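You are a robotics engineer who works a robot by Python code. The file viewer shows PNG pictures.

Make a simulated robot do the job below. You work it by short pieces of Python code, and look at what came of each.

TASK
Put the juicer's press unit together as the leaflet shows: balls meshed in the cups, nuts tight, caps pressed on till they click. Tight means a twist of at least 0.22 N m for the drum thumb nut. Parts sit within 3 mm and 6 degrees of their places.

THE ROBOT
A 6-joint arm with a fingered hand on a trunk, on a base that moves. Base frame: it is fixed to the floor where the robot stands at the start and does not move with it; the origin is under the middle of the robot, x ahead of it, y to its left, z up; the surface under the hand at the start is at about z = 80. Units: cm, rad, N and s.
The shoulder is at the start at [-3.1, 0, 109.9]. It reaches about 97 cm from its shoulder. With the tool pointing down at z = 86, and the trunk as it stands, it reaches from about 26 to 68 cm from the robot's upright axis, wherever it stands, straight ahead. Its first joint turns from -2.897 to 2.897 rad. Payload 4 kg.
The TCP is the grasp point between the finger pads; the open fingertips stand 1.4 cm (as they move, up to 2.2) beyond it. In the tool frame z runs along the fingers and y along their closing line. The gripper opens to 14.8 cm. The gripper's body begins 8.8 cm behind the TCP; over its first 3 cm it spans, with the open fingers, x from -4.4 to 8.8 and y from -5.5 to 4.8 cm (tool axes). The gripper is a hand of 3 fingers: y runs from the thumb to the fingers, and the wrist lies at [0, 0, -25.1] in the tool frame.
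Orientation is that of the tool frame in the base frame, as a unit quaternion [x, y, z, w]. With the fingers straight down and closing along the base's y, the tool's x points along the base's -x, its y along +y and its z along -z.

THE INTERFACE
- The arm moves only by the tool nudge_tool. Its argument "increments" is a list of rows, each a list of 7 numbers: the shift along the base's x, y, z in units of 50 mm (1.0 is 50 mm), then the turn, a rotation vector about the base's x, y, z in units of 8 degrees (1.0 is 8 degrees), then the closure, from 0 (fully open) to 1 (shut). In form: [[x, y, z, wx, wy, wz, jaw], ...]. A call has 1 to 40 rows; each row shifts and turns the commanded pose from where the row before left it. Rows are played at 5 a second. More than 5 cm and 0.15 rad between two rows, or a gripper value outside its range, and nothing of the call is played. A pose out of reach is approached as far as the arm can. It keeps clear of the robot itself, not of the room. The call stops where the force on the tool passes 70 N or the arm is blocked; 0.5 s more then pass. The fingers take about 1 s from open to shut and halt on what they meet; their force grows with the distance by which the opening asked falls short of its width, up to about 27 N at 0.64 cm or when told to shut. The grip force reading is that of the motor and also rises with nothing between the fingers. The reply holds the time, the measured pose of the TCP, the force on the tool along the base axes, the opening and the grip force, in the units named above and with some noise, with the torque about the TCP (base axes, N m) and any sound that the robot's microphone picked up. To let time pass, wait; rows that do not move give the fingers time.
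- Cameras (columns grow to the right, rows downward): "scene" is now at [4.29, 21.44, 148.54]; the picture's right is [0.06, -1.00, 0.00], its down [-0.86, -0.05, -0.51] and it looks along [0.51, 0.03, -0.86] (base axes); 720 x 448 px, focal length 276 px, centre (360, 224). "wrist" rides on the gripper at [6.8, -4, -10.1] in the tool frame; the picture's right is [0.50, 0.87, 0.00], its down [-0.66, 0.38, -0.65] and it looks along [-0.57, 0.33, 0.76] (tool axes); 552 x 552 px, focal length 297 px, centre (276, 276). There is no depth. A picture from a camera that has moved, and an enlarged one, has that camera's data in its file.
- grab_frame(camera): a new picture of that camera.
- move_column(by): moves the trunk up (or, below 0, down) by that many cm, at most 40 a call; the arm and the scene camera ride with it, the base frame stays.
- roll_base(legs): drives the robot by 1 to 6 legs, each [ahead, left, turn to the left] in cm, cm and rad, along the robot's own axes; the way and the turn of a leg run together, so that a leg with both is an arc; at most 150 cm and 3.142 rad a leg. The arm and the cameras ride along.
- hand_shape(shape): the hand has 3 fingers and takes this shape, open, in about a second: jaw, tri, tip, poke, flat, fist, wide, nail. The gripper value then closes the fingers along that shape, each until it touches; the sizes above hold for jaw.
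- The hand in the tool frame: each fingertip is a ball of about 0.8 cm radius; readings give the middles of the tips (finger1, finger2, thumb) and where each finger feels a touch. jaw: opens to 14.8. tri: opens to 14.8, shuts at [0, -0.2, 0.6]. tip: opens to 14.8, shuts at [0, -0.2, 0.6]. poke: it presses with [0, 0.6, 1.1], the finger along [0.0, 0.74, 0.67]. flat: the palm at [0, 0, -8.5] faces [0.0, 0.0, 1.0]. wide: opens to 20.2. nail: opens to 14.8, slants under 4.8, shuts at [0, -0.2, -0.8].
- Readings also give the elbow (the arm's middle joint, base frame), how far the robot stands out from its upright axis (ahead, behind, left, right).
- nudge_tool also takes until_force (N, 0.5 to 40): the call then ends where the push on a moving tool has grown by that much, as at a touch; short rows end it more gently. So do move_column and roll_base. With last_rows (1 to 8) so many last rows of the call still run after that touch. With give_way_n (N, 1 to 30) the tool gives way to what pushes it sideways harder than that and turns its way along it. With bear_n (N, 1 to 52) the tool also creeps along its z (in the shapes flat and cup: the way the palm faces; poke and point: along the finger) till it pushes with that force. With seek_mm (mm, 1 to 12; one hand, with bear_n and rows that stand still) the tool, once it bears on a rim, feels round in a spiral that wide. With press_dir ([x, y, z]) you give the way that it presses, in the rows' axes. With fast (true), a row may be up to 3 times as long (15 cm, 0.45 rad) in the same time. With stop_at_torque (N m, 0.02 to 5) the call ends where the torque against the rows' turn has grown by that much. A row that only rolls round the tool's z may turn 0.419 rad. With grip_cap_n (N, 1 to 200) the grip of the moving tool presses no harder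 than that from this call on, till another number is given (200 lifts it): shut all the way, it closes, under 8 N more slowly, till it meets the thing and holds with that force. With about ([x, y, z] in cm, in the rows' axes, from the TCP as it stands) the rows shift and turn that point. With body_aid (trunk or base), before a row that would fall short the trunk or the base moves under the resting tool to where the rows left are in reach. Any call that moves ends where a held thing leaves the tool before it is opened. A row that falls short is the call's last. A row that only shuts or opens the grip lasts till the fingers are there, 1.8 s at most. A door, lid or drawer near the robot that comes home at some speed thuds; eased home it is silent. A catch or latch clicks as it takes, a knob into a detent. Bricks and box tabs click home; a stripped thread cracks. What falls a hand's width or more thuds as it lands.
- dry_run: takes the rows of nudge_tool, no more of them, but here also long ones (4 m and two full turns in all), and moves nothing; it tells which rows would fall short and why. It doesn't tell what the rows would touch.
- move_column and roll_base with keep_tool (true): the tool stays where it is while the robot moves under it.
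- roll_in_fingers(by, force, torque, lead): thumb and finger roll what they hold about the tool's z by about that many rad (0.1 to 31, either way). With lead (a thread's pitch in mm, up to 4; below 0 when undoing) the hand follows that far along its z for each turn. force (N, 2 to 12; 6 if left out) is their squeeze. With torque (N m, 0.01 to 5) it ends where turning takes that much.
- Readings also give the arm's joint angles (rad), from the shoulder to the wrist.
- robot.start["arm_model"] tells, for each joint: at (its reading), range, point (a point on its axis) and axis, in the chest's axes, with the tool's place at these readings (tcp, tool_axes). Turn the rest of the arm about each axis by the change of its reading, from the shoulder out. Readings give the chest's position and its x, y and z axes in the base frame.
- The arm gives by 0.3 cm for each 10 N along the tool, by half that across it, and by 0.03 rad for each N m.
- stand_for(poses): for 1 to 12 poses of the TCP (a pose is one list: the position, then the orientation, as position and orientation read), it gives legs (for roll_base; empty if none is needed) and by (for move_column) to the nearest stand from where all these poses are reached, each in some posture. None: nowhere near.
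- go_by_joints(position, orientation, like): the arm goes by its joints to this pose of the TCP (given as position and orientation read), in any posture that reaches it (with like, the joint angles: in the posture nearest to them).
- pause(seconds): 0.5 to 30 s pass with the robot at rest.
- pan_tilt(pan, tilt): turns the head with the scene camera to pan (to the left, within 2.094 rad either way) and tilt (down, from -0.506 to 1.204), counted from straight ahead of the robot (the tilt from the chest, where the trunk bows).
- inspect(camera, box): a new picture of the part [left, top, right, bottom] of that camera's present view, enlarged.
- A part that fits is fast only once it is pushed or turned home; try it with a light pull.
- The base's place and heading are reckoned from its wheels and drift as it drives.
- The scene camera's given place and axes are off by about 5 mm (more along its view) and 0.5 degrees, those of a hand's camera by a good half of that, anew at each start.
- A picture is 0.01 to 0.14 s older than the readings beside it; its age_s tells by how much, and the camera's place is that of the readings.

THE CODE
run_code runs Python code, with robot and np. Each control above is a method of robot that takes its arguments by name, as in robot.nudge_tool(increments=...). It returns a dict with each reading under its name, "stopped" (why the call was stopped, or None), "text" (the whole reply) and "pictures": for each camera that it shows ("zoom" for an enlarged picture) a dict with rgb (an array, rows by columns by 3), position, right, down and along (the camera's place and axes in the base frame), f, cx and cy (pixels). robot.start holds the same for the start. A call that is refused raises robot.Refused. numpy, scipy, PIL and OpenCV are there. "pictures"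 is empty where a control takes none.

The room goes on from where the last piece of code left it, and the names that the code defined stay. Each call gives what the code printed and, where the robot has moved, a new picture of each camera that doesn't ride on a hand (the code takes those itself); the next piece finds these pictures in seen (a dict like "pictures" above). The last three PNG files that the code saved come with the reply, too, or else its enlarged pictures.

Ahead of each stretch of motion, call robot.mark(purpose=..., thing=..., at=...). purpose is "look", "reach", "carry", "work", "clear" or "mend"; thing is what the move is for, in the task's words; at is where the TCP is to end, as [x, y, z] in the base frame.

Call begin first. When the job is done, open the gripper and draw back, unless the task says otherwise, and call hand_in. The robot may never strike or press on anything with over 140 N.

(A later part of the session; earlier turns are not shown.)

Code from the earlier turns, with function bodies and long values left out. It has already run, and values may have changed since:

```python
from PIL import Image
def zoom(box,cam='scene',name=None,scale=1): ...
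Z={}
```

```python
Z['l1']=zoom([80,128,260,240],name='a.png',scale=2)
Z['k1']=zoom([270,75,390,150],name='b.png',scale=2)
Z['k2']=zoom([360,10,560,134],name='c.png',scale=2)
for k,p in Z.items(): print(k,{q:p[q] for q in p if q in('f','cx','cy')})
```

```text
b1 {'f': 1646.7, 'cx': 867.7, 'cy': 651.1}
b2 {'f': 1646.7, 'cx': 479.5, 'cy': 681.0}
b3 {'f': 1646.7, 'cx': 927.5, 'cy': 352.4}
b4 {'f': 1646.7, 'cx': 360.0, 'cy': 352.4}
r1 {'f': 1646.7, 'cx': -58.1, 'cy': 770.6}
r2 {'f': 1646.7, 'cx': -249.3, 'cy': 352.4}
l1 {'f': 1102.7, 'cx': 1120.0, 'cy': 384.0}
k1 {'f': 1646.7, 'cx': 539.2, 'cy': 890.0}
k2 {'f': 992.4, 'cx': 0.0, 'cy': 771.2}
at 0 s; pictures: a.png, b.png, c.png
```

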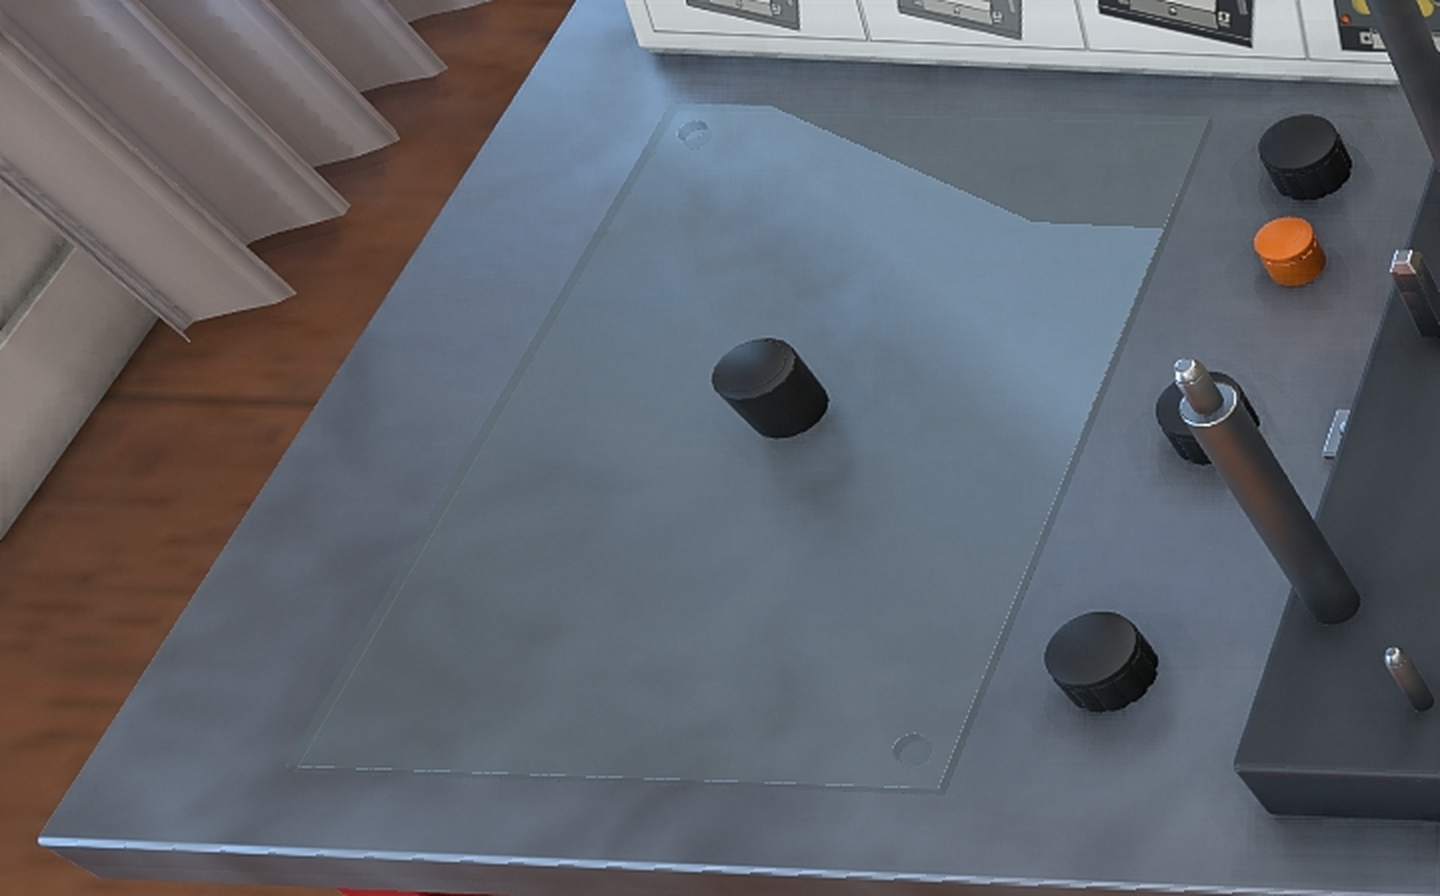

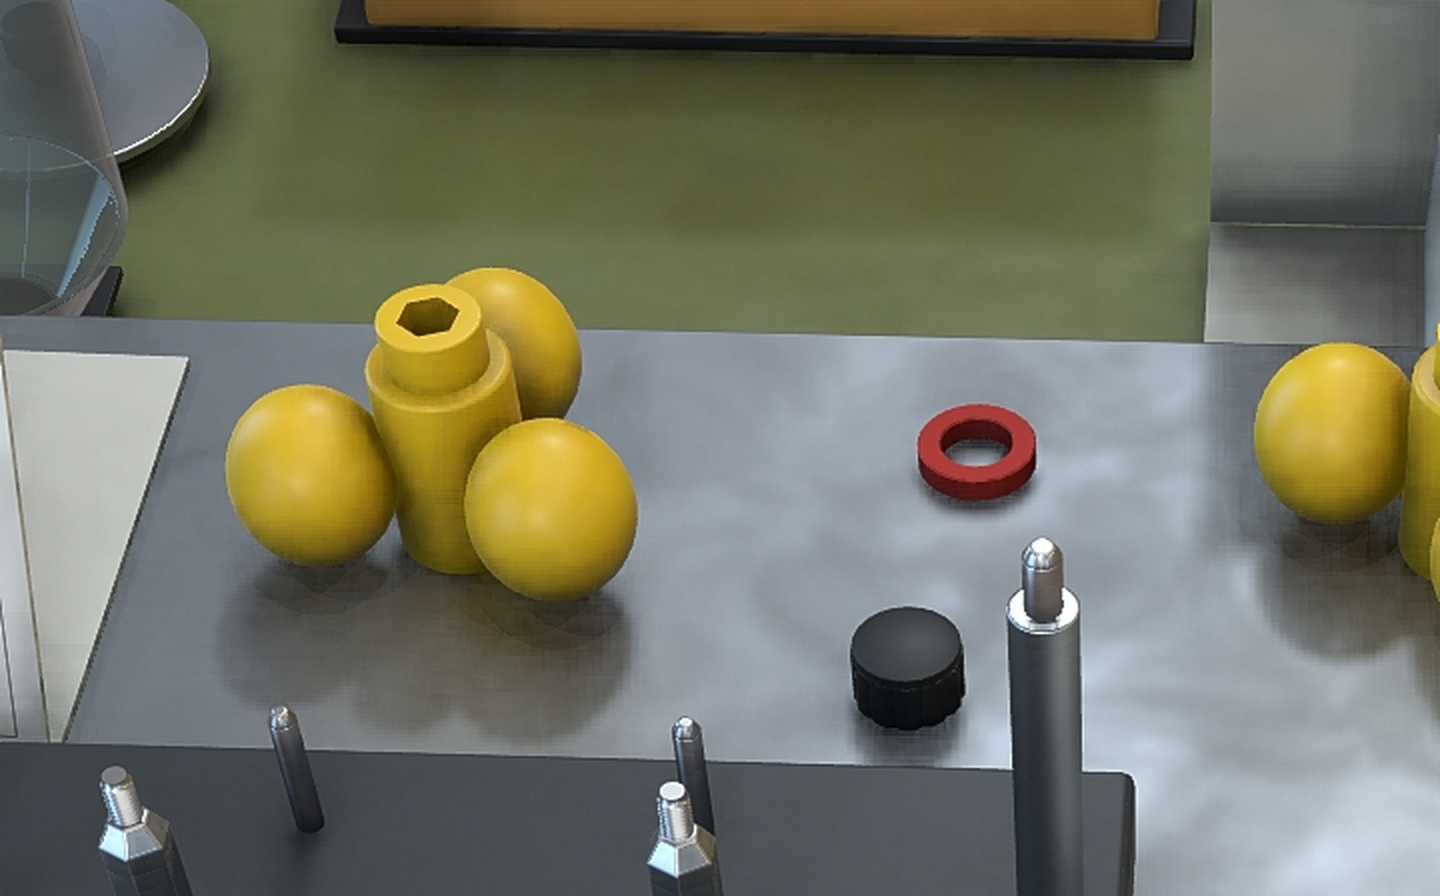

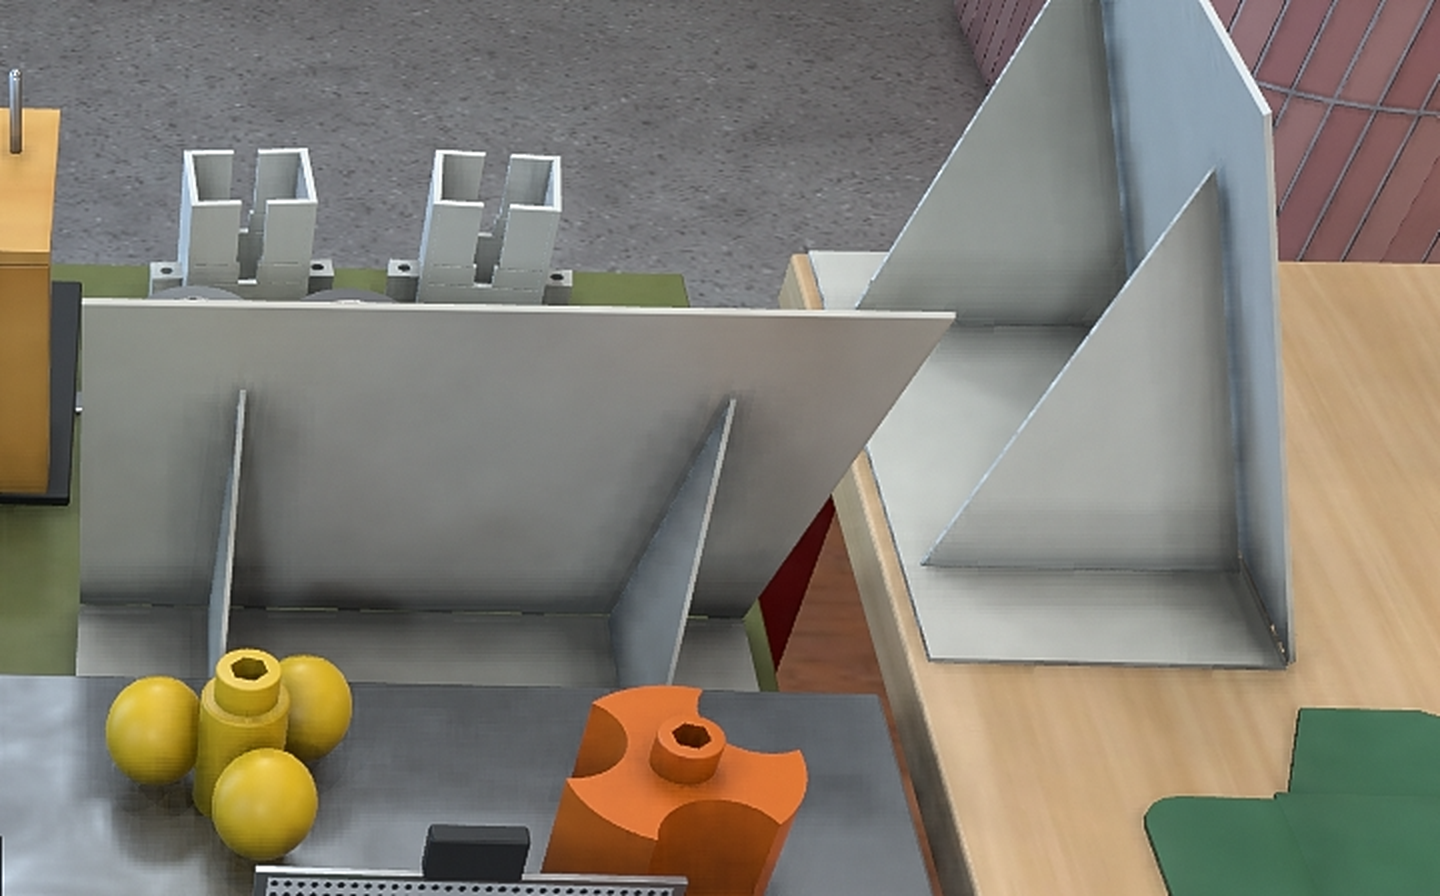

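```python
from scipy.spatial.transform import Rotation as Rot
from scipy.optimize import least_squares
np.set_printoptions(precision=2,suppress=True,linewidth=160)
def ray(p,u,v):
    d=np.array(p['along'])+np.array(p['right'])*(u-p['cx'])/p['f']+np.array(p['down'])*(v-p['cy'])/p['f']
    return np.array(p['position'],float),d/np.linalg.norm(d)
def onz(p,u,v,z):
    o,d=ray(p,u,v); return o+d*(z-o[2])/d[2]
def proj(p,X):
    X=np.asarray(X,float)-np.array(p['position'])
    w=X@np.array(p['along'])
    return np.stack([p['cx']+p['f']*(X@np.array(p['right']))/w,p['cy']+p['f']*(X@np.array(p['down']))/w],-1)
def h2(p,u,v,z): return onz(p,u/2,v/2,z)
def vert(p,bot,top,z0):
    B=h2(p,*bot,z0); o,d=ray(p,top[0]/2,top[1]/2)
    t=np.dot(B[:2]-o[:2],d[:2])/np.dot(d[:2],d[:2]); return B,o+t*d
S0=robot.start['pictures']['scene']
for n,uv in dict(tFL=(86,234),tFR=(521,250),tBR=(483,106),ring1=(351,113),ring2=(455,163),ring3=(476,153),ring4=(484,179),nut1=(345,132),nut2=(243,148),nut3=(217,211),cap1=(240,160),cap2=(475,230),knob=(177,178),y1=(308,120),y2=(392,120),o1=(452,128),o2=(440,196),g1=(408,161),g2=(418,236)).items():
    print(n,onz(S0,*uv,80))
print('plate',vert(Z['b3'],(410,772),(356,706),80),vert(Z['b4'],(705,828),(710,765),80))
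zp=82.4
print('RL',vert(Z['b1'],(862,570),(772,298),zp))
print('RR',vert(Z['b1'],(1370,585),(1329,313),zp))
print('FL',vert(Z['b3'],(905,278),(800,16),zp))
print('FR',vert(Z['b4'],(310,298),(261,35),zp))
print('post FR',vert(Z['b4'],(644,508),(627,209),zp))
print('post FL',vert(Z['b3'],(504,460),(279,102),zp))
w=robot.grab_frame(camera='wrist'); W0=w['pictures']['wrist']; print({q:W0[q] for q in W0 if q!='rgb'})
Image.fromarray(W0['rgb']).resize((1104,1104),Image.LANCZOS).save('a.png')
```

```text
tFL [ 36.72 101.24  80.  ]
tFR [ 39.49 -20.5   80.  ]
tBR [101.12 -20.19  80.  ]
ring1 [93.72 30.57 80.  ]
ring2 [70.54 -6.04 80.  ]
ring3 [ 75.62 -13.71  80.  ]
ring4 [ 64.21 -14.54  80.  ]
nut1 [83.13 31.89 80.  ]
nut2 [72.89 66.36 80.  ]
nut3 [46.73 66.78 80.  ]
cap1 [67.31 65.8  80.  ]
cap2 [45.05 -8.86 80.  ]
knob [58.35 83.76 80.  ]
y1 [88.72 46.25 80.  ]
y2 [90.72 15.   80.  ]
o1 [87.73 -6.86 80.  ]
o2 [56.52  0.1  80.  ]
g1 [70.45  9.56 80.  ]
g2 [42.06  7.46 80.  ]
plate (array([40.88, 58.41, 80.  ]), array([40.84, 58.45, 83.16])) (array([41.54, 24.17, 80.  ]), array([41.55, 24.04, 83.01]))
RL (array([64.91, 48.86, 82.4 ]), array([64.89, 48.9 , 91.88]))
RR (array([65.24, 35.15, 82.4 ]), array([65.22, 35.24, 91.9 ]))
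FL (array([54.53, 48.74, 82.4 ]), array([54.53, 48.75, 92.01]))
FR (array([54.77, 35.02, 82.4 ]), array([54.75, 35.09, 92.09]))
post FR (array([48.94, 26.13, 82.4 ]), array([48.93, 26.27, 93.72]))
post FL (array([48.37, 57.34, 82.4 ]), array([48.31, 57.41, 95.56]))
{'position': array([ 29.45, -22.44, 123.44]), 'right': array([-0.5 ,  0.87, -0.  ]), 'down': array([0.65, 0.38, 0.65]), 'along': array([ 0.57,  0.33, -0.76]), 'f': 297.3, 'cx': 276.0, 'cy': 276.0, 'age_s': 0.03}
at 0 s; pictures: a.png
```

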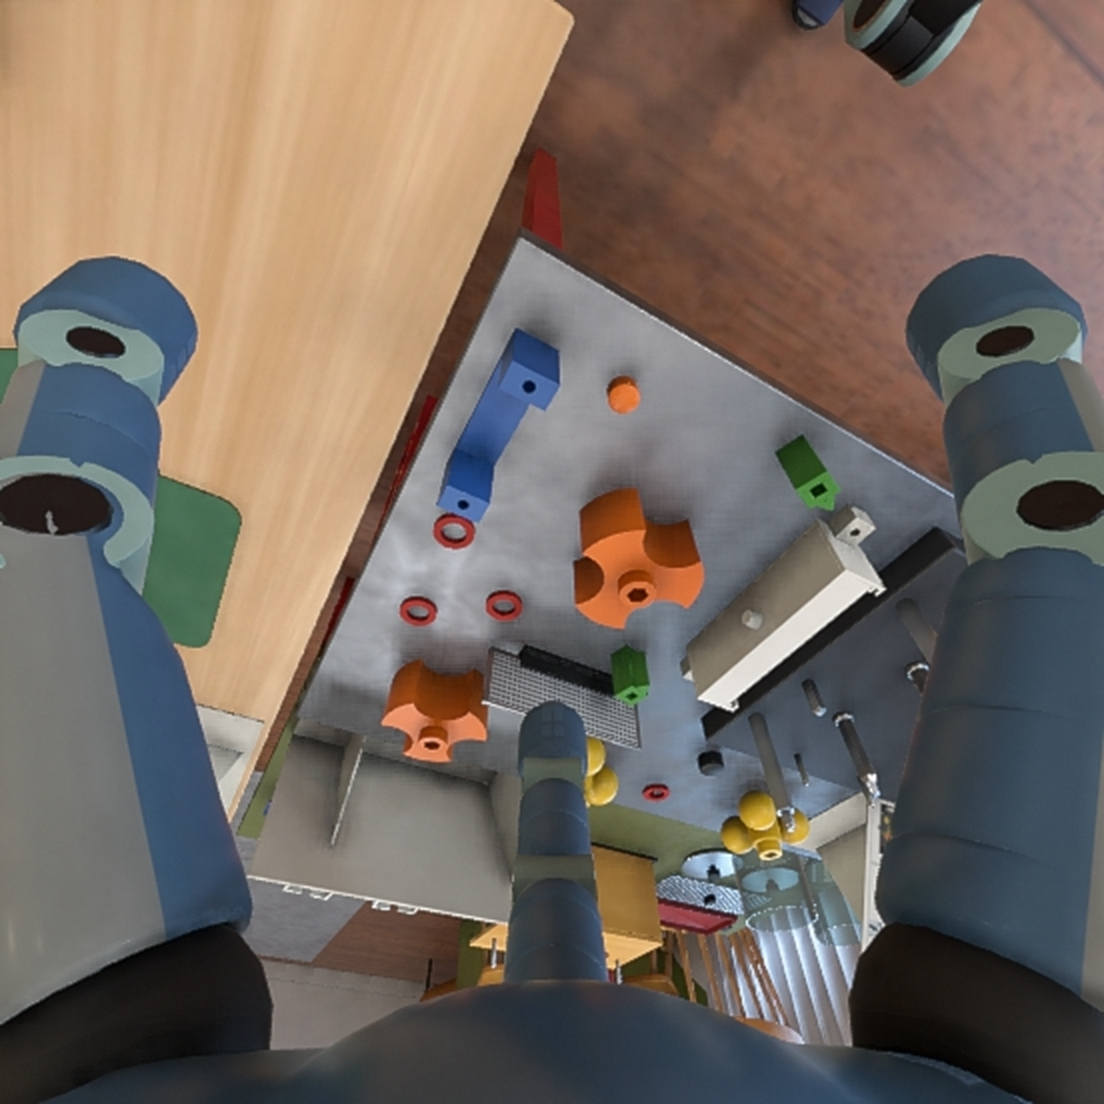

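```python
def tri(rays):
    A=np.zeros((3,3));b=np.zeros(3)
    for o,d in rays:
        M=np.eye(3)-np.outer(d,d);A+=M;b+=M@o
    X=np.linalg.solve(A,b)
    return X,[float(np.round(np.linalg.norm(np.cross(X-o,d)),2)) for o,d in rays]
def r2(p,u,v): return ray(p,u/2,v/2)
for n,a,b in [('corner',ray(S0,521,250),r2(W0,524,234)),('blueF',r2(Z['r2'],1298,642),r2(W0,529,386)),('blueB',r2(Z['r2'],1195,254),r2(W0,463,504)),
 ('cap',r2(Z['r2'],888,755),r2(W0,623,398)),('ring4',r2(Z['r2'],993,165),r2(W0,454,532)),('ring2',r2(Z['r1'],1029,807),r2(W0,504,607)),('ring3',r2(Z['r1'],1271,684),r2(W0,418,612)),
 ('o2',r2(Z['r2'],520,172),r2(W0,637,594)),('o1',r2(Z['r1'],1031,203),r2(W0,432,745)),('g2',r2(Z['r2'],247,725),r2(W0,820,490)),('g1',r2(Z['r1'],484,633),r2(W0,632,696)),('ring1',r2(Z['k1'],976,443),r2(W0,656,793)),('y1',r2(Z['k1'],428,317),r2(W0,769,854)),('trayhole',r2(Z['b4'],1046,678),r2(W0,856,531))]:
    print(n,*tri([a,b]))
for k in ('right','down','along'): print([round(float(x),4) for x in W0[k]])
```

```text
corner [ 38.44 -19.29  81.98] [0.03, 0.03]
blueF [ 44.74 -15.28  87.46] [0.12, 0.12]
blueB [ 55.31 -15.07  87.66] [0.1, 0.1]
cap [44.04 -7.94 82.92] [0.12, 0.12]
ring4 [ 62.12 -13.45  82.66] [0.11, 0.11]
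ring2 [68.38 -5.31 82.63] [0.11, 0.11]
ring3 [ 73.17 -12.4   82.79] [0.08, 0.08]
o2 [55.77  0.87 88.76] [0.04, 0.04]
o1 [84.34 -5.18 89.37] [0.08, 0.08]
g2 [41.45  7.59 86.85] [0.04, 0.04]
g1 [69.11  9.96 87.19] [0.08, 0.08]
ring1 [91.13 30.12 82.51] [0.1, 0.1]
y1 [87.41 45.42 88.85] [0.14, 0.14]
trayhole [44.16 16.42 83.36] [0.0, 0.0]
[-0.5015, 0.8652, -0.0005]
[0.6546, 0.3797, 0.6537]
[0.5658, 0.3275, -0.7568]
at 0 s; pictures: none, as the robot has not moved
```

```python
def quat(yaw):
    return (Rot.from_euler('z',yaw,degrees=True)*Rot.from_quat([0,1,0,0])).as_quat().tolist()
def sf(pts,yaw=0):
    r=robot.stand_for(poses=[list(p)+quat(yaw) for p in pts]); print(r['text'])
far=[(91,30,83),(87,45,89),(88,15,89),(84,-5,89),(73,-12,83)]
near=[(41.5,7.6,87),(44,-8,84),(50,-15,85),(53,35,100),(63,48,105),(45,41,90)]
left=[(71,65,84),(66,64,84),(45,65,84),(56,82,85)]
sf(far); sf(near); sf(left); sf(far+near); sf(far+[(53,35,100),(63,48,105),(63,48,86),(53,48,86),(62,-13,83)]); sf(left+near[3:]); sf([far[0],far[1],far[3],far[4]]+near[:4]+left)
for x in (60,68,72,76,80,85):
    r=robot.dry_run(increments=[[(x-36.12)/5,18.59/5,(84-113.29)/5,0,0,0,0]]); print(x,r['text'])
```

```text
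legs: [[45.0, 22.5, 0.0], [0.0, 0.0, 0.262]]
by: -20.0
legs: [[15.0, 22.5, 0.0]]
by: 0.0
legs: [[22.5, 37.5, 0.0]]
by: 0.0
legs: [[30.0, 22.5, 0.0], [0.0, 0.0, 1.047]]
by: -20.0
legs: [[45.0, 30.0, 0.0], [0.0, 0.0, 0.262]]
by: -20.0
legs: [[22.5, 45.0, 0.0]]
by: -10.0
legs: [[45.0, 30.0, 0.0], [0.0, 0.0, 0.262]]
by: -20.0
60 every row is in reach
fingertips at the last pose, as now bent (base frame): [[53.0, 4.1, 83.5], [67.2, 4.1, 83.5], [60.1, -8.2, 83.5]]
68 every row is in reach
fingertips at the last pose, as now bent (base frame): [[61.0, 4.1, 83.5], [75.2, 4.1, 83.5], [68.1, -8.2, 83.5]]
72 would fall short: row 1 (row 1: the arm is stretched; short by 3.8 cm and 0.0 rad; no clear posture reaches the last pose from here; it does with the base 10.0 cm ahead and 0.0 to the left; it does with the tool turned by [0.367, -0.367, 0.0] rad about the base axes; with body_aid the robot looks for a place from which the rows are in reach)
fingertips at the last pose, as now bent (base frame): [[65.0, 4.1, 83.5], [79.2, 4.1, 83.5], [72.1, -8.2, 83.5]]
76 would fall short: row 1 (row 1: the arm is stretched; short by 9.2 cm and 0.0 rad; no clear posture reaches the last pose from here; it does with the base 20.0 cm ahead and 0.0 to the left; it does with the tool turned by [0.0, -0.524, 0.0] rad about the base axes; with body_aid the robot looks for a place from which the rows are in reach)
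fingertips at the last pose, as now bent (base frame): [[69.0, 4.1, 83.5], [83.2, 4.1, 83.5], [76.1, -8.2, 83.5]]
80 would fall short: row 1 (row 1: the arm is stretched; short by 14.5 cm and 0.0 rad; no clear posture reaches the last pose from here; it does with the base 20.0 cm ahead and 0.0 to the left; with body_aid the robot looks for a place from which the rows are in reach)
fingertips at the last pose, as now bent (base frame): [[73.0, 4.1, 83.5], [87.2, 4.1, 83.5], [80.1, -8.2, 83.5]]
85 would fall short: row 1 (row 1: the arm is stretched; short by 20.4 cm and 0.0 rad; no clear posture reaches the last pose from here; it does with the base 30.0 cm ahead and 0.0 to the left; with body_aid the robot looks for a place from which the rows are in reach)
fingertips at the last pose, as now bent (base frame): [[78.0, 4.1, 83.5], [92.2, 4.1, 83.5], [85.1, -8.2, 83.5]]
at 0 s; pictures: scene
```

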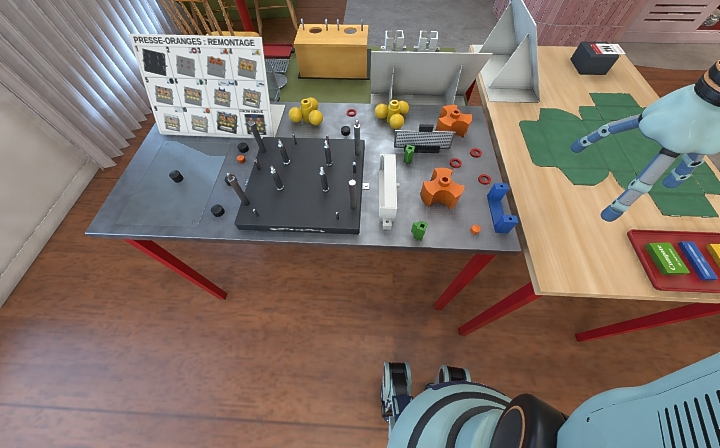

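```python
Z['me']=zoom([340,300,578,448],name='a.png',scale=2)
Z['mew']=zoom([360,0,520,160],cam='wrist',name='b.png',scale=2)
for p in [(91,30,83),(80,0,83),(75,0,83),(72,0,83),(70,0,83),(90,0,83),(100,0,83),(30,0,83),(25,0,83),(20,0,83),(25,0,100),(20,0,100)]:
    r=robot.stand_for(poses=[list(p)+quat(0)]); print(p,r['legs'],r['by'])
```

```text
(91, 30, 83) [[37.5, 22.5, 0.0]] -20.0
(80, 0, 83) [[30.0, 15.0, 0.0]] -10.0
(75, 0, 83) [[22.5, 7.5, 0.0]] 0.0
(72, 0, 83) [[22.5, 7.5, 0.0]] 0.0
(70, 0, 83) [[15.0, 0.0, 0.0]] 0.0
(90, 0, 83) [[37.5, 15.0, 0.0]] -20.0
(100, 0, 83) [[45.0, 15.0, 0.0], [0.0, 0.0, 0.262]] -20.0
(30, 0, 83) [] 0.0
(25, 0, 83) [] 0.0
(20, 0, 83) [[-7.5, 0.0, 0.0]] 0.0
(25, 0, 100) [] 0.0
(20, 0, 100) [] -10.0
at 0 s; pictures: scene, a.png, b.png
```

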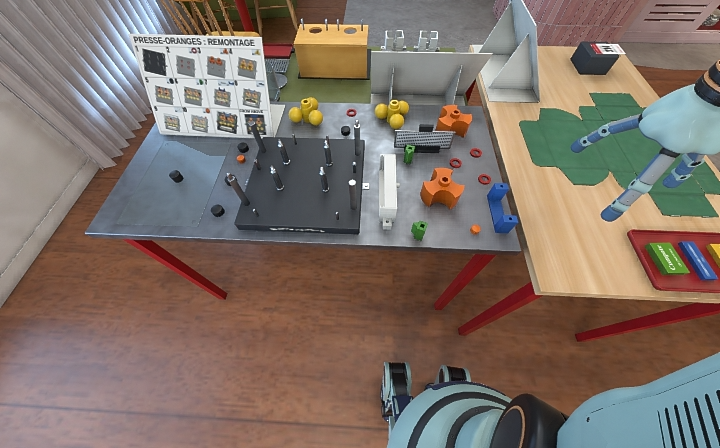

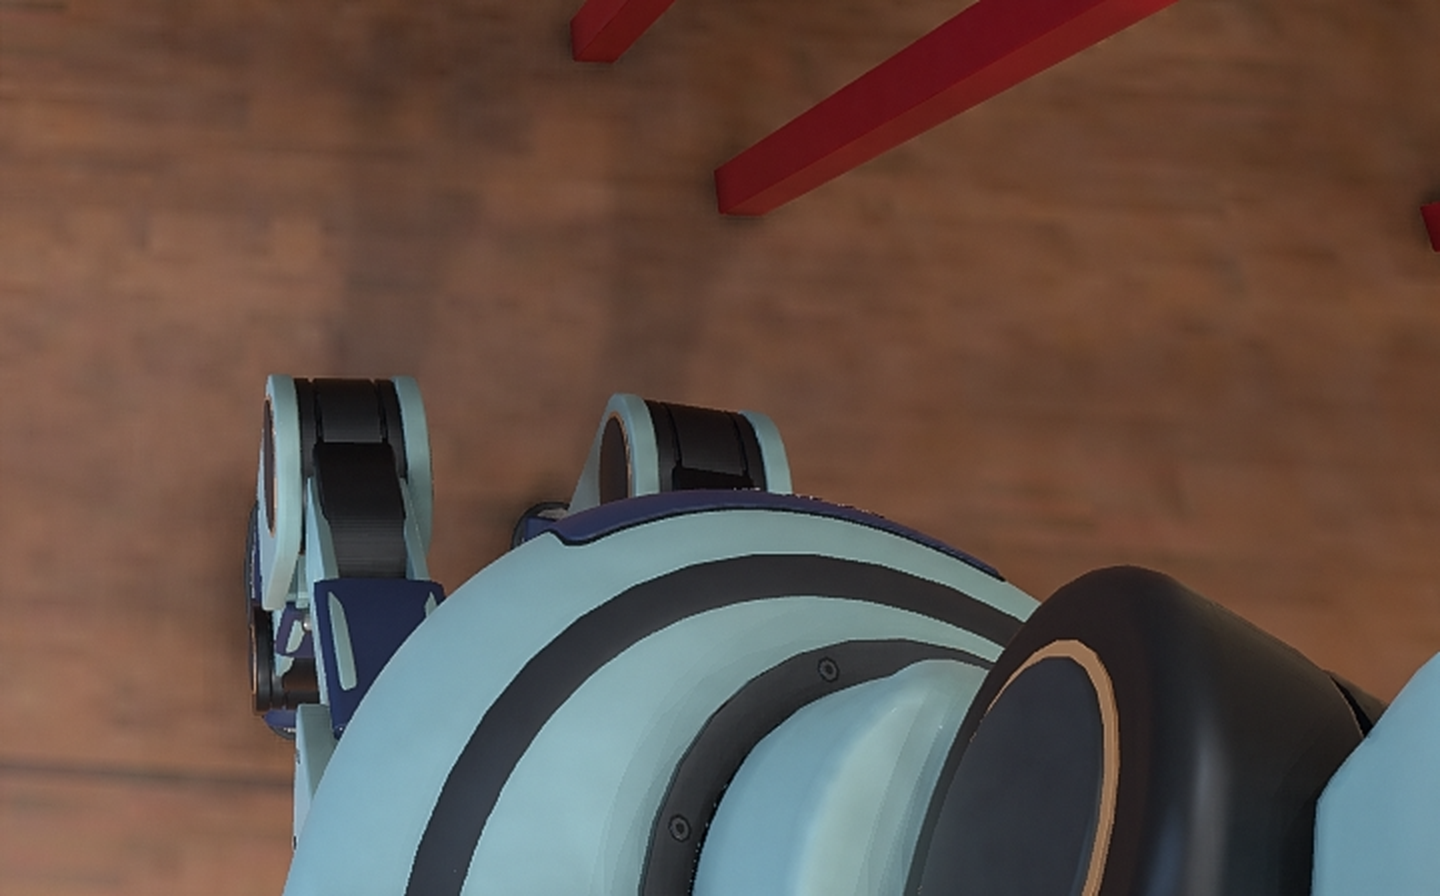

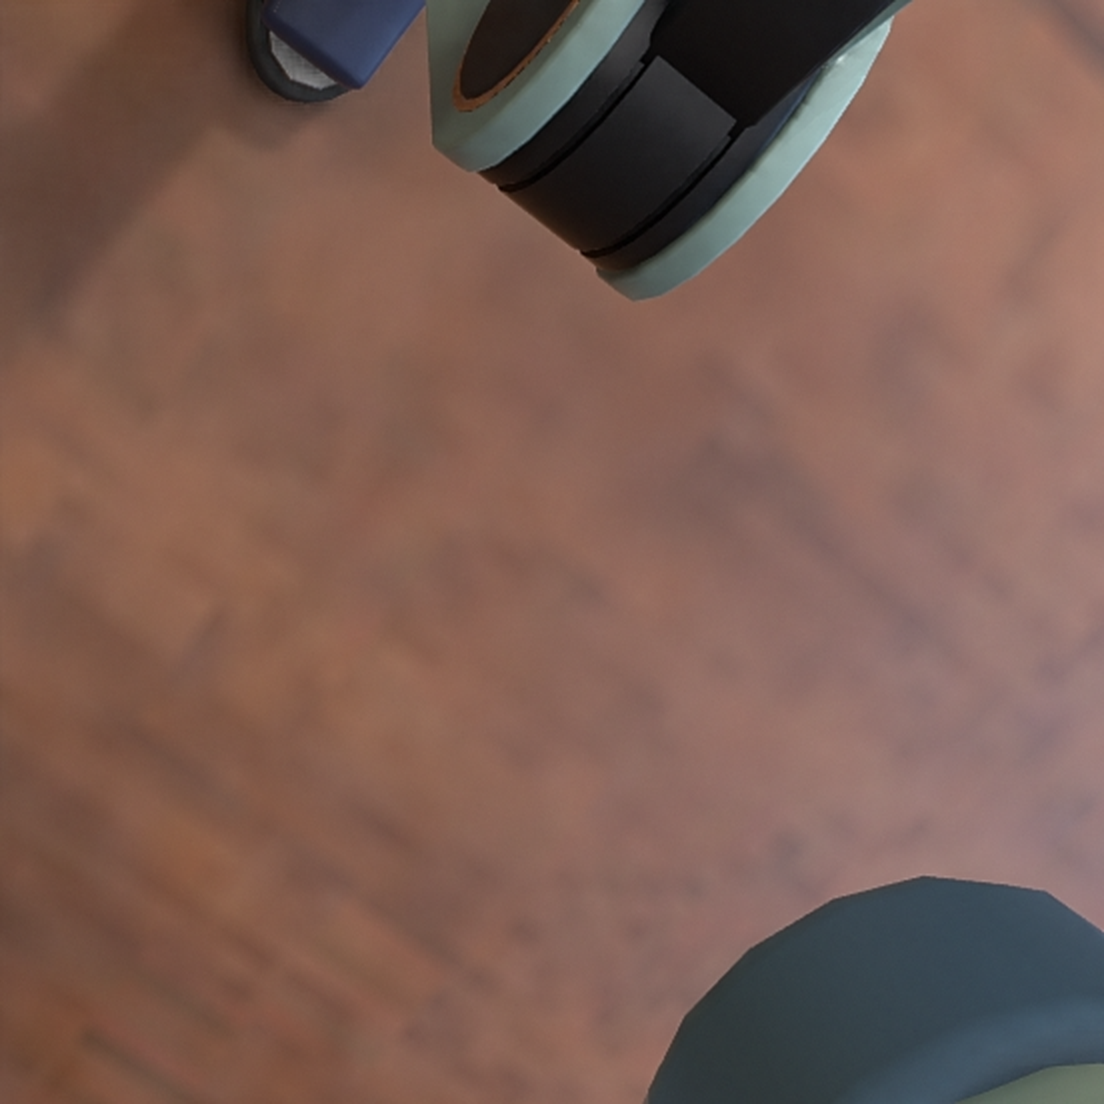

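```python
AM=robot.start['arm_model']
JI=[0,1,3,4,5,6]
def fk(q,chest_p,chest_ax):
    R=np.eye(3);t=np.zeros(3)
    for i in range(7):
        if i==2: continue
        a=np.array(AM['axis'][i]);a=a/np.linalg.norm(a);p=np.array(AM['point'][i])
        Ri=Rot.from_rotvec(a*(q[i]-AM['at'][i])).as_matrix()
        t=t+R@(p-Ri@p);R=R@Ri
    C=np.array(chest_ax).T
    return np.array(chest_p)+C@(R@np.array(AM['tcp'])+t), C@R@np.array(AM['tool_axes']).T
CP0=robot.start['chest position'];CA0=robot.start['chest axes']
print(fk(AM['at'],CP0,CA0))
lo=np.array([AM['range'][i][0] for i in JI]);hi=np.array([AM['range'][i][1] for i in JI])
def Ryaw(yaw): return Rot.from_quat(quat(yaw)).as_matrix()
def ik(P,yaw,cp=CP0,ca=CA0,q0=None):
    Rt=Ryaw(yaw)
    def full(x):
        q=np.zeros(7);q[JI]=x;return q
    def f(x):
        p,R=fk(full(x),cp,ca); return np.r_[p-np.array(P),30*Rot.from_matrix(R@Rt.T).as_rotvec()]
    if q0 is None:
        az=np.arctan2(P[1]-cp[1],P[0]-cp[0])
        q0=np.array([-az,0.3,1.7,0,1.1,np.clip(-1.59-(-az)*1.0-np.radians(yaw)+0,-2.9,2.9)])
    s=least_squares(f,np.clip(q0,lo+1e-3,hi-1e-3),bounds=(lo,hi)); return s.x,np.linalg.norm(s.fun)
T=dict(ring1=(91,30,82.5),ring1u=(89,30,98),y1=(87.4,45.4,88),y2=(88,15,88),o1=(84.3,-5.2,88.5),o1u=(82,-3,100),ring3=(73,-12.4,82.5),blue=(50,-15,84),cap2=(44,-8,83),g2=(41.5,7.6,86),tray=(43,41,89),FR=(53,35,86),FRu=(53,35,104),FL=(53,48,86),nut3=(45,65,83),knob=(56,82,84))
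for st in [(24,24),(25,20),(26,25)]:
    print(st)
    for n,p in T.items():
        x,e=ik((p[0]-st[0],p[1]-st[1],p[2]),0); print('  ',n,x,round(e,2))
for p in [(18,17,89),(17,-17,86),(19,21,89),(24,0,88),(22,0,88),(20,0,88),(67,6,82.5),(60,-29,88)]:
    r=robot.dry_run(increments=[[(p[0]-36.12)/5,(p[1]+18.59)/5,(p[2]-113.29)/5,0,0,0,0]]); print(p,r['text'].split('\n')[0])
```

```text
(array([ 36.28, -18.65, 113.38]), array([[-1., -0.,  0.],
       [-0.,  1.,  0.],
       [-0.,  0., -1.]]))
(24, 24)
   ring1 [-0.09  1.12  0.69 -0.01  1.18 -1.48] 0.0
   ring1u [-0.09  0.85  0.78 -0.01  1.36 -1.48] 0.0
   y1 [-0.32  1.02  0.74 -0.05  1.23 -1.24] 0.0
   y2 [ 0.14  0.92  0.94  0.02  1.13 -1.71] 0.0
   o1 [ 0.44  1.02  0.75  0.07  1.23 -2.03] 0.0
   o1u [ 0.44  0.78  0.88  0.07  1.34 -2.02] 0.0
   ring3 [ 0.61  0.9   1.22  0.11  0.9  -2.25] 0.0
   blue [ 0.93  0.6   1.88  0.23  0.57 -2.69] 0.0
   cap2 [ 0.95  0.49  2.2   0.35  0.38 -2.84] 0.0
   g2 [ 0.68  0.23  2.57  0.36  0.27 -2.6 ] 1.27
   tray [-0.68  0.12  2.56 -0.28  0.35 -0.63] 0.0
   FR [-0.34  0.28  2.38 -0.15  0.34 -1.09] 0.0
   FRu [-0.37 -0.13  2.22 -0.07  0.91 -1.16] 0.0
   FL [-0.65  0.39  2.18 -0.21  0.45 -0.73] 0.0
   nut3 [-1.04  0.62  1.92 -0.26  0.54 -0.31] 0.0
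   knob [-1.03  1.06  0.93 -0.15  1.08 -0.47] 0.0
(25, 20)
   ring1 [-0.15  1.09  0.75 -0.02  1.15 -1.42] 0.0
   ring1u [-0.16  0.83  0.83 -0.02  1.33 -1.41] 0.0
   y1 [-0.38  1.05  0.7  -0.06  1.25 -1.18] 0.0
   y2 [ 0.08  0.87  1.04  0.01  1.08 -1.65] 0.0
   o1 [ 0.39  0.91  0.97  0.06  1.12 -1.99] 0.0
   o1u [ 0.38  0.69  1.06  0.06  1.25 -1.97] 0.0
   ring3 [ 0.57  0.82  1.38  0.11  0.82 -2.21] 0.0
   blue [ 0.9   0.54  2.02  0.25  0.5  -2.69] 0.0
   cap2 [ 0.9   0.44  2.33  0.41  0.3  -2.87] 0.0
   g2 [ 0.57  0.22  2.57  0.27  0.32 -2.4 ] 3.68
   tray [-0.81  0.17  2.5  -0.3   0.38 -0.49] 0.0
   FR [-0.46  0.3   2.36 -0.2   0.35 -0.93] 0.0
   FRu [-0.5  -0.11  2.2  -0.09  0.91 -1.02] 0.0
   FL [-0.74  0.43  2.12 -0.22  0.49 -0.63] 0.0
   nut3 [-1.1   0.68  1.8  -0.24  0.6  -0.27] 0.0
   knob [-1.07  1.2   0.63 -0.14  1.23 -0.45] 0.0
(26, 25)
   ring1 [-0.07  1.02  0.89 -0.01  1.07 -1.49] 0.0
   ring1u [-0.08  0.76  0.95 -0.01  1.27 -1.49] 0.0
   y1 [-0.31  0.93  0.94 -0.05  1.13 -1.24] 0.0
   y2 [ 0.15  0.86  1.07  0.03  1.06 -1.74] 0.0
   o1 [ 0.47  0.96  0.88  0.07  1.17 -2.06] 0.0
   o1u [ 0.46  0.73  0.99  0.07  1.29 -2.05] 0.0
   ring3 [ 0.64  0.88  1.27  0.12  0.87 -2.29] 0.0
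   blue [ 0.98  0.6   1.9   0.24  0.57 -2.75] 0.0
   cap2 [ 1.    0.49  2.21  0.36  0.37 -2.91] 0.0
   g2 [ 0.76  0.23  2.57  0.38  0.29 -2.69] 1.93
   tray [-0.7   0.11  2.57 -0.26  0.39 -0.63] 1.46
   FR [-0.33  0.25  2.45 -0.17  0.3  -1.08] 0.0
   FRu [-0.36 -0.19  2.28 -0.07  0.9  -1.17] 0.0
   FL [-0.66  0.36  2.25 -0.24  0.41 -0.7 ] 0.0
   nut3 [-1.07  0.6   1.99 -0.28  0.5  -0.26] 0.0
   knob [-1.05  1.    1.06 -0.16  1.01 -0.44] 0.0
(18, 17, 89) would fall short: row 1 (row 1: joint 3 at its end (1 is at the shoulder); short by 7.1 cm and 0.0 rad; the last pose is in reach with the trunk moved by -5.0 cm; with body_aid the robot looks for a place from which the rows are in reach)
(17, -17, 86) would fall short: row 1 (row 1: joint 3 at its end (1 is at the shoulder); short by 3.0 cm and 0.0 rad; the last pose is in reach with the trunk moved by -10.0 cm; with body_aid the robot looks for a place from which the rows are in reach)
(19, 21, 89) every row is in reach
(24, 0, 88) would fall short: row 1 (row 1: joint 3 at its end (1 is at the shoulder); short by 1.3 cm and 0.0 rad; the last pose is in reach with the trunk moved by -5.0 cm; with body_aid the robot looks for a place from which the rows are in reach)
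(22, 0, 88) would fall short: row 1 (row 1: joint 3 at its end (1 is at the shoulder); short by 5.0 cm and 0.0 rad; the last pose is in reach with the trunk moved by -10.0 cm; with body_aid the robot looks for a place from which the rows are in reach)
(20, 0, 88) would fall short: row 1 (row 1: joint 3 at its end (1 is at the shoulder); short by 7.4 cm and 0.0 rad; the last pose is in reach with the trunk moved by -15.0 cm; with body_aid the robot looks for a place from which the rows are in reach)
(67, 6, 82.5) every row is in reach
(60, -29, 88) every row is in reach
at 0 s; pictures: scene
```

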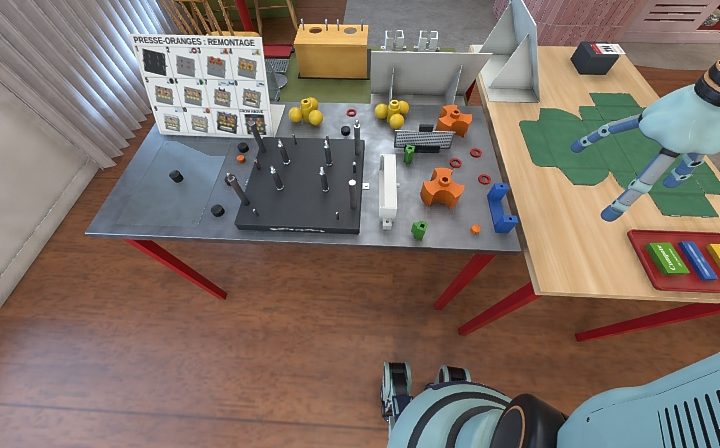

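```python
import pickle
# more still pictures from the first stand, for later triangulation
Z['t1']=zoom([330,140,450,215]); Z['r3']=zoom([420,125,540,200]); Z['l2']=zoom([150,125,270,200]); Z['l3']=zoom([110,165,230,240])
robot.mark(purpose='reach',thing='red ring',at=[68.4,-5.3,83])
r=robot.roll_base(legs=[[24,22,0]]); print(r['text'])
last=r
```

```text
time_s: 2.6
position: [60.81, 3.06, 113.37]
orientation: [0.004, 1.0, 0.0, 0.0]
contact_force: [-0.4, -1.1, 0.2]
wrist_torque: [0.02, 0.0, -0.03]
grip_width: 14.8
grip_force: 0.1
shape: jaw
fingertips: [[7.13, 4.15, 0.59], [-7.01, 4.09, 0.61], [0.08, -8.22, 0.65]]
joint angles: [0.496, 0.019, 0.0, 1.752, 0.077, 1.236, -2.086]
elbow: [31.52, 19.81, 146.18]
trunk travel left (down, up): [-25.1, 6.6]
robot x, y, heading: [24.67, 22.14, -0.007]
stands out: [44.4, 29.3, 33.2, 27.7]
chest position: [18.71, 22.29, 110.42]
chest axes: [[0.9882, -0.0093, -0.1527], [0.0095, 1.0, 0.0005], [0.1527, -0.002, 0.9883]]
head pan, tilt: [0.063, 1.035]
at 3 s; pictures: scene, 060_zoom.png, 061_zoom.png, 062_zoom.png
```

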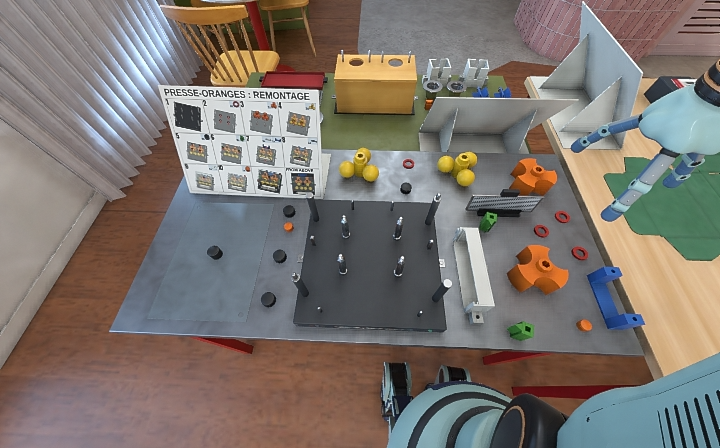

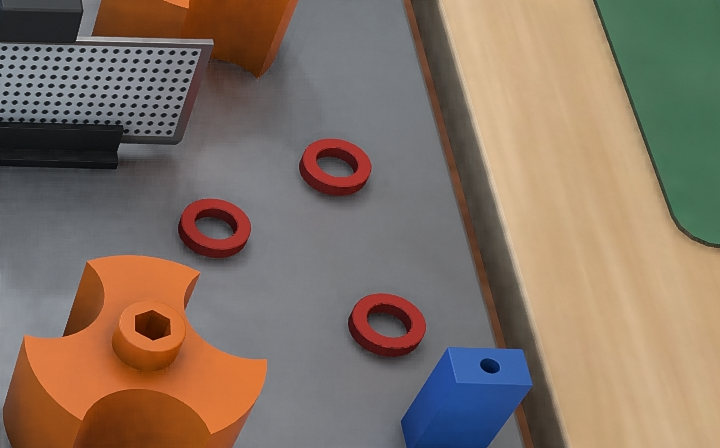

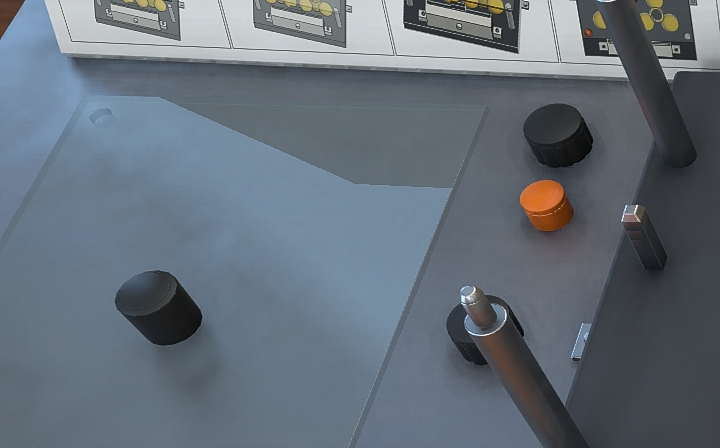

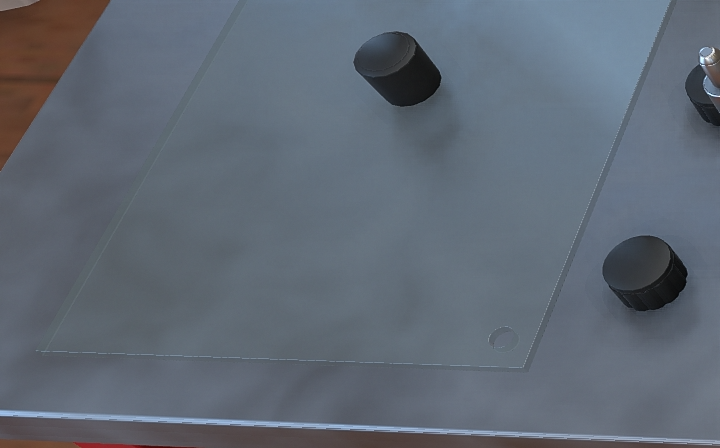

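```python
S1=seen['scene']
Y={}
Y['p1']=zoom([285,185,405,260],name='a.png',scale=2)
Y['p2']=zoom([345,185,465,260],name='b.png',scale=2)
Y['p3']=zoom([255,248,375,323],name='c.png',scale=2)
print({q:S1[q] for q in S1 if q!='rgb'})
```

```text
{'position': array([ 29.19,  43.45, 148.55]), 'right': array([ 0.05, -1.  , -0.  ]), 'down': array([-0.86, -0.05, -0.51]), 'along': array([ 0.51,  0.03, -0.86]), 'f': 275.7, 'cx': 360.0, 'cy': 224.0, 'age_s': 0.017}
at 3 s; pictures: a.png, b.png, c.png
```

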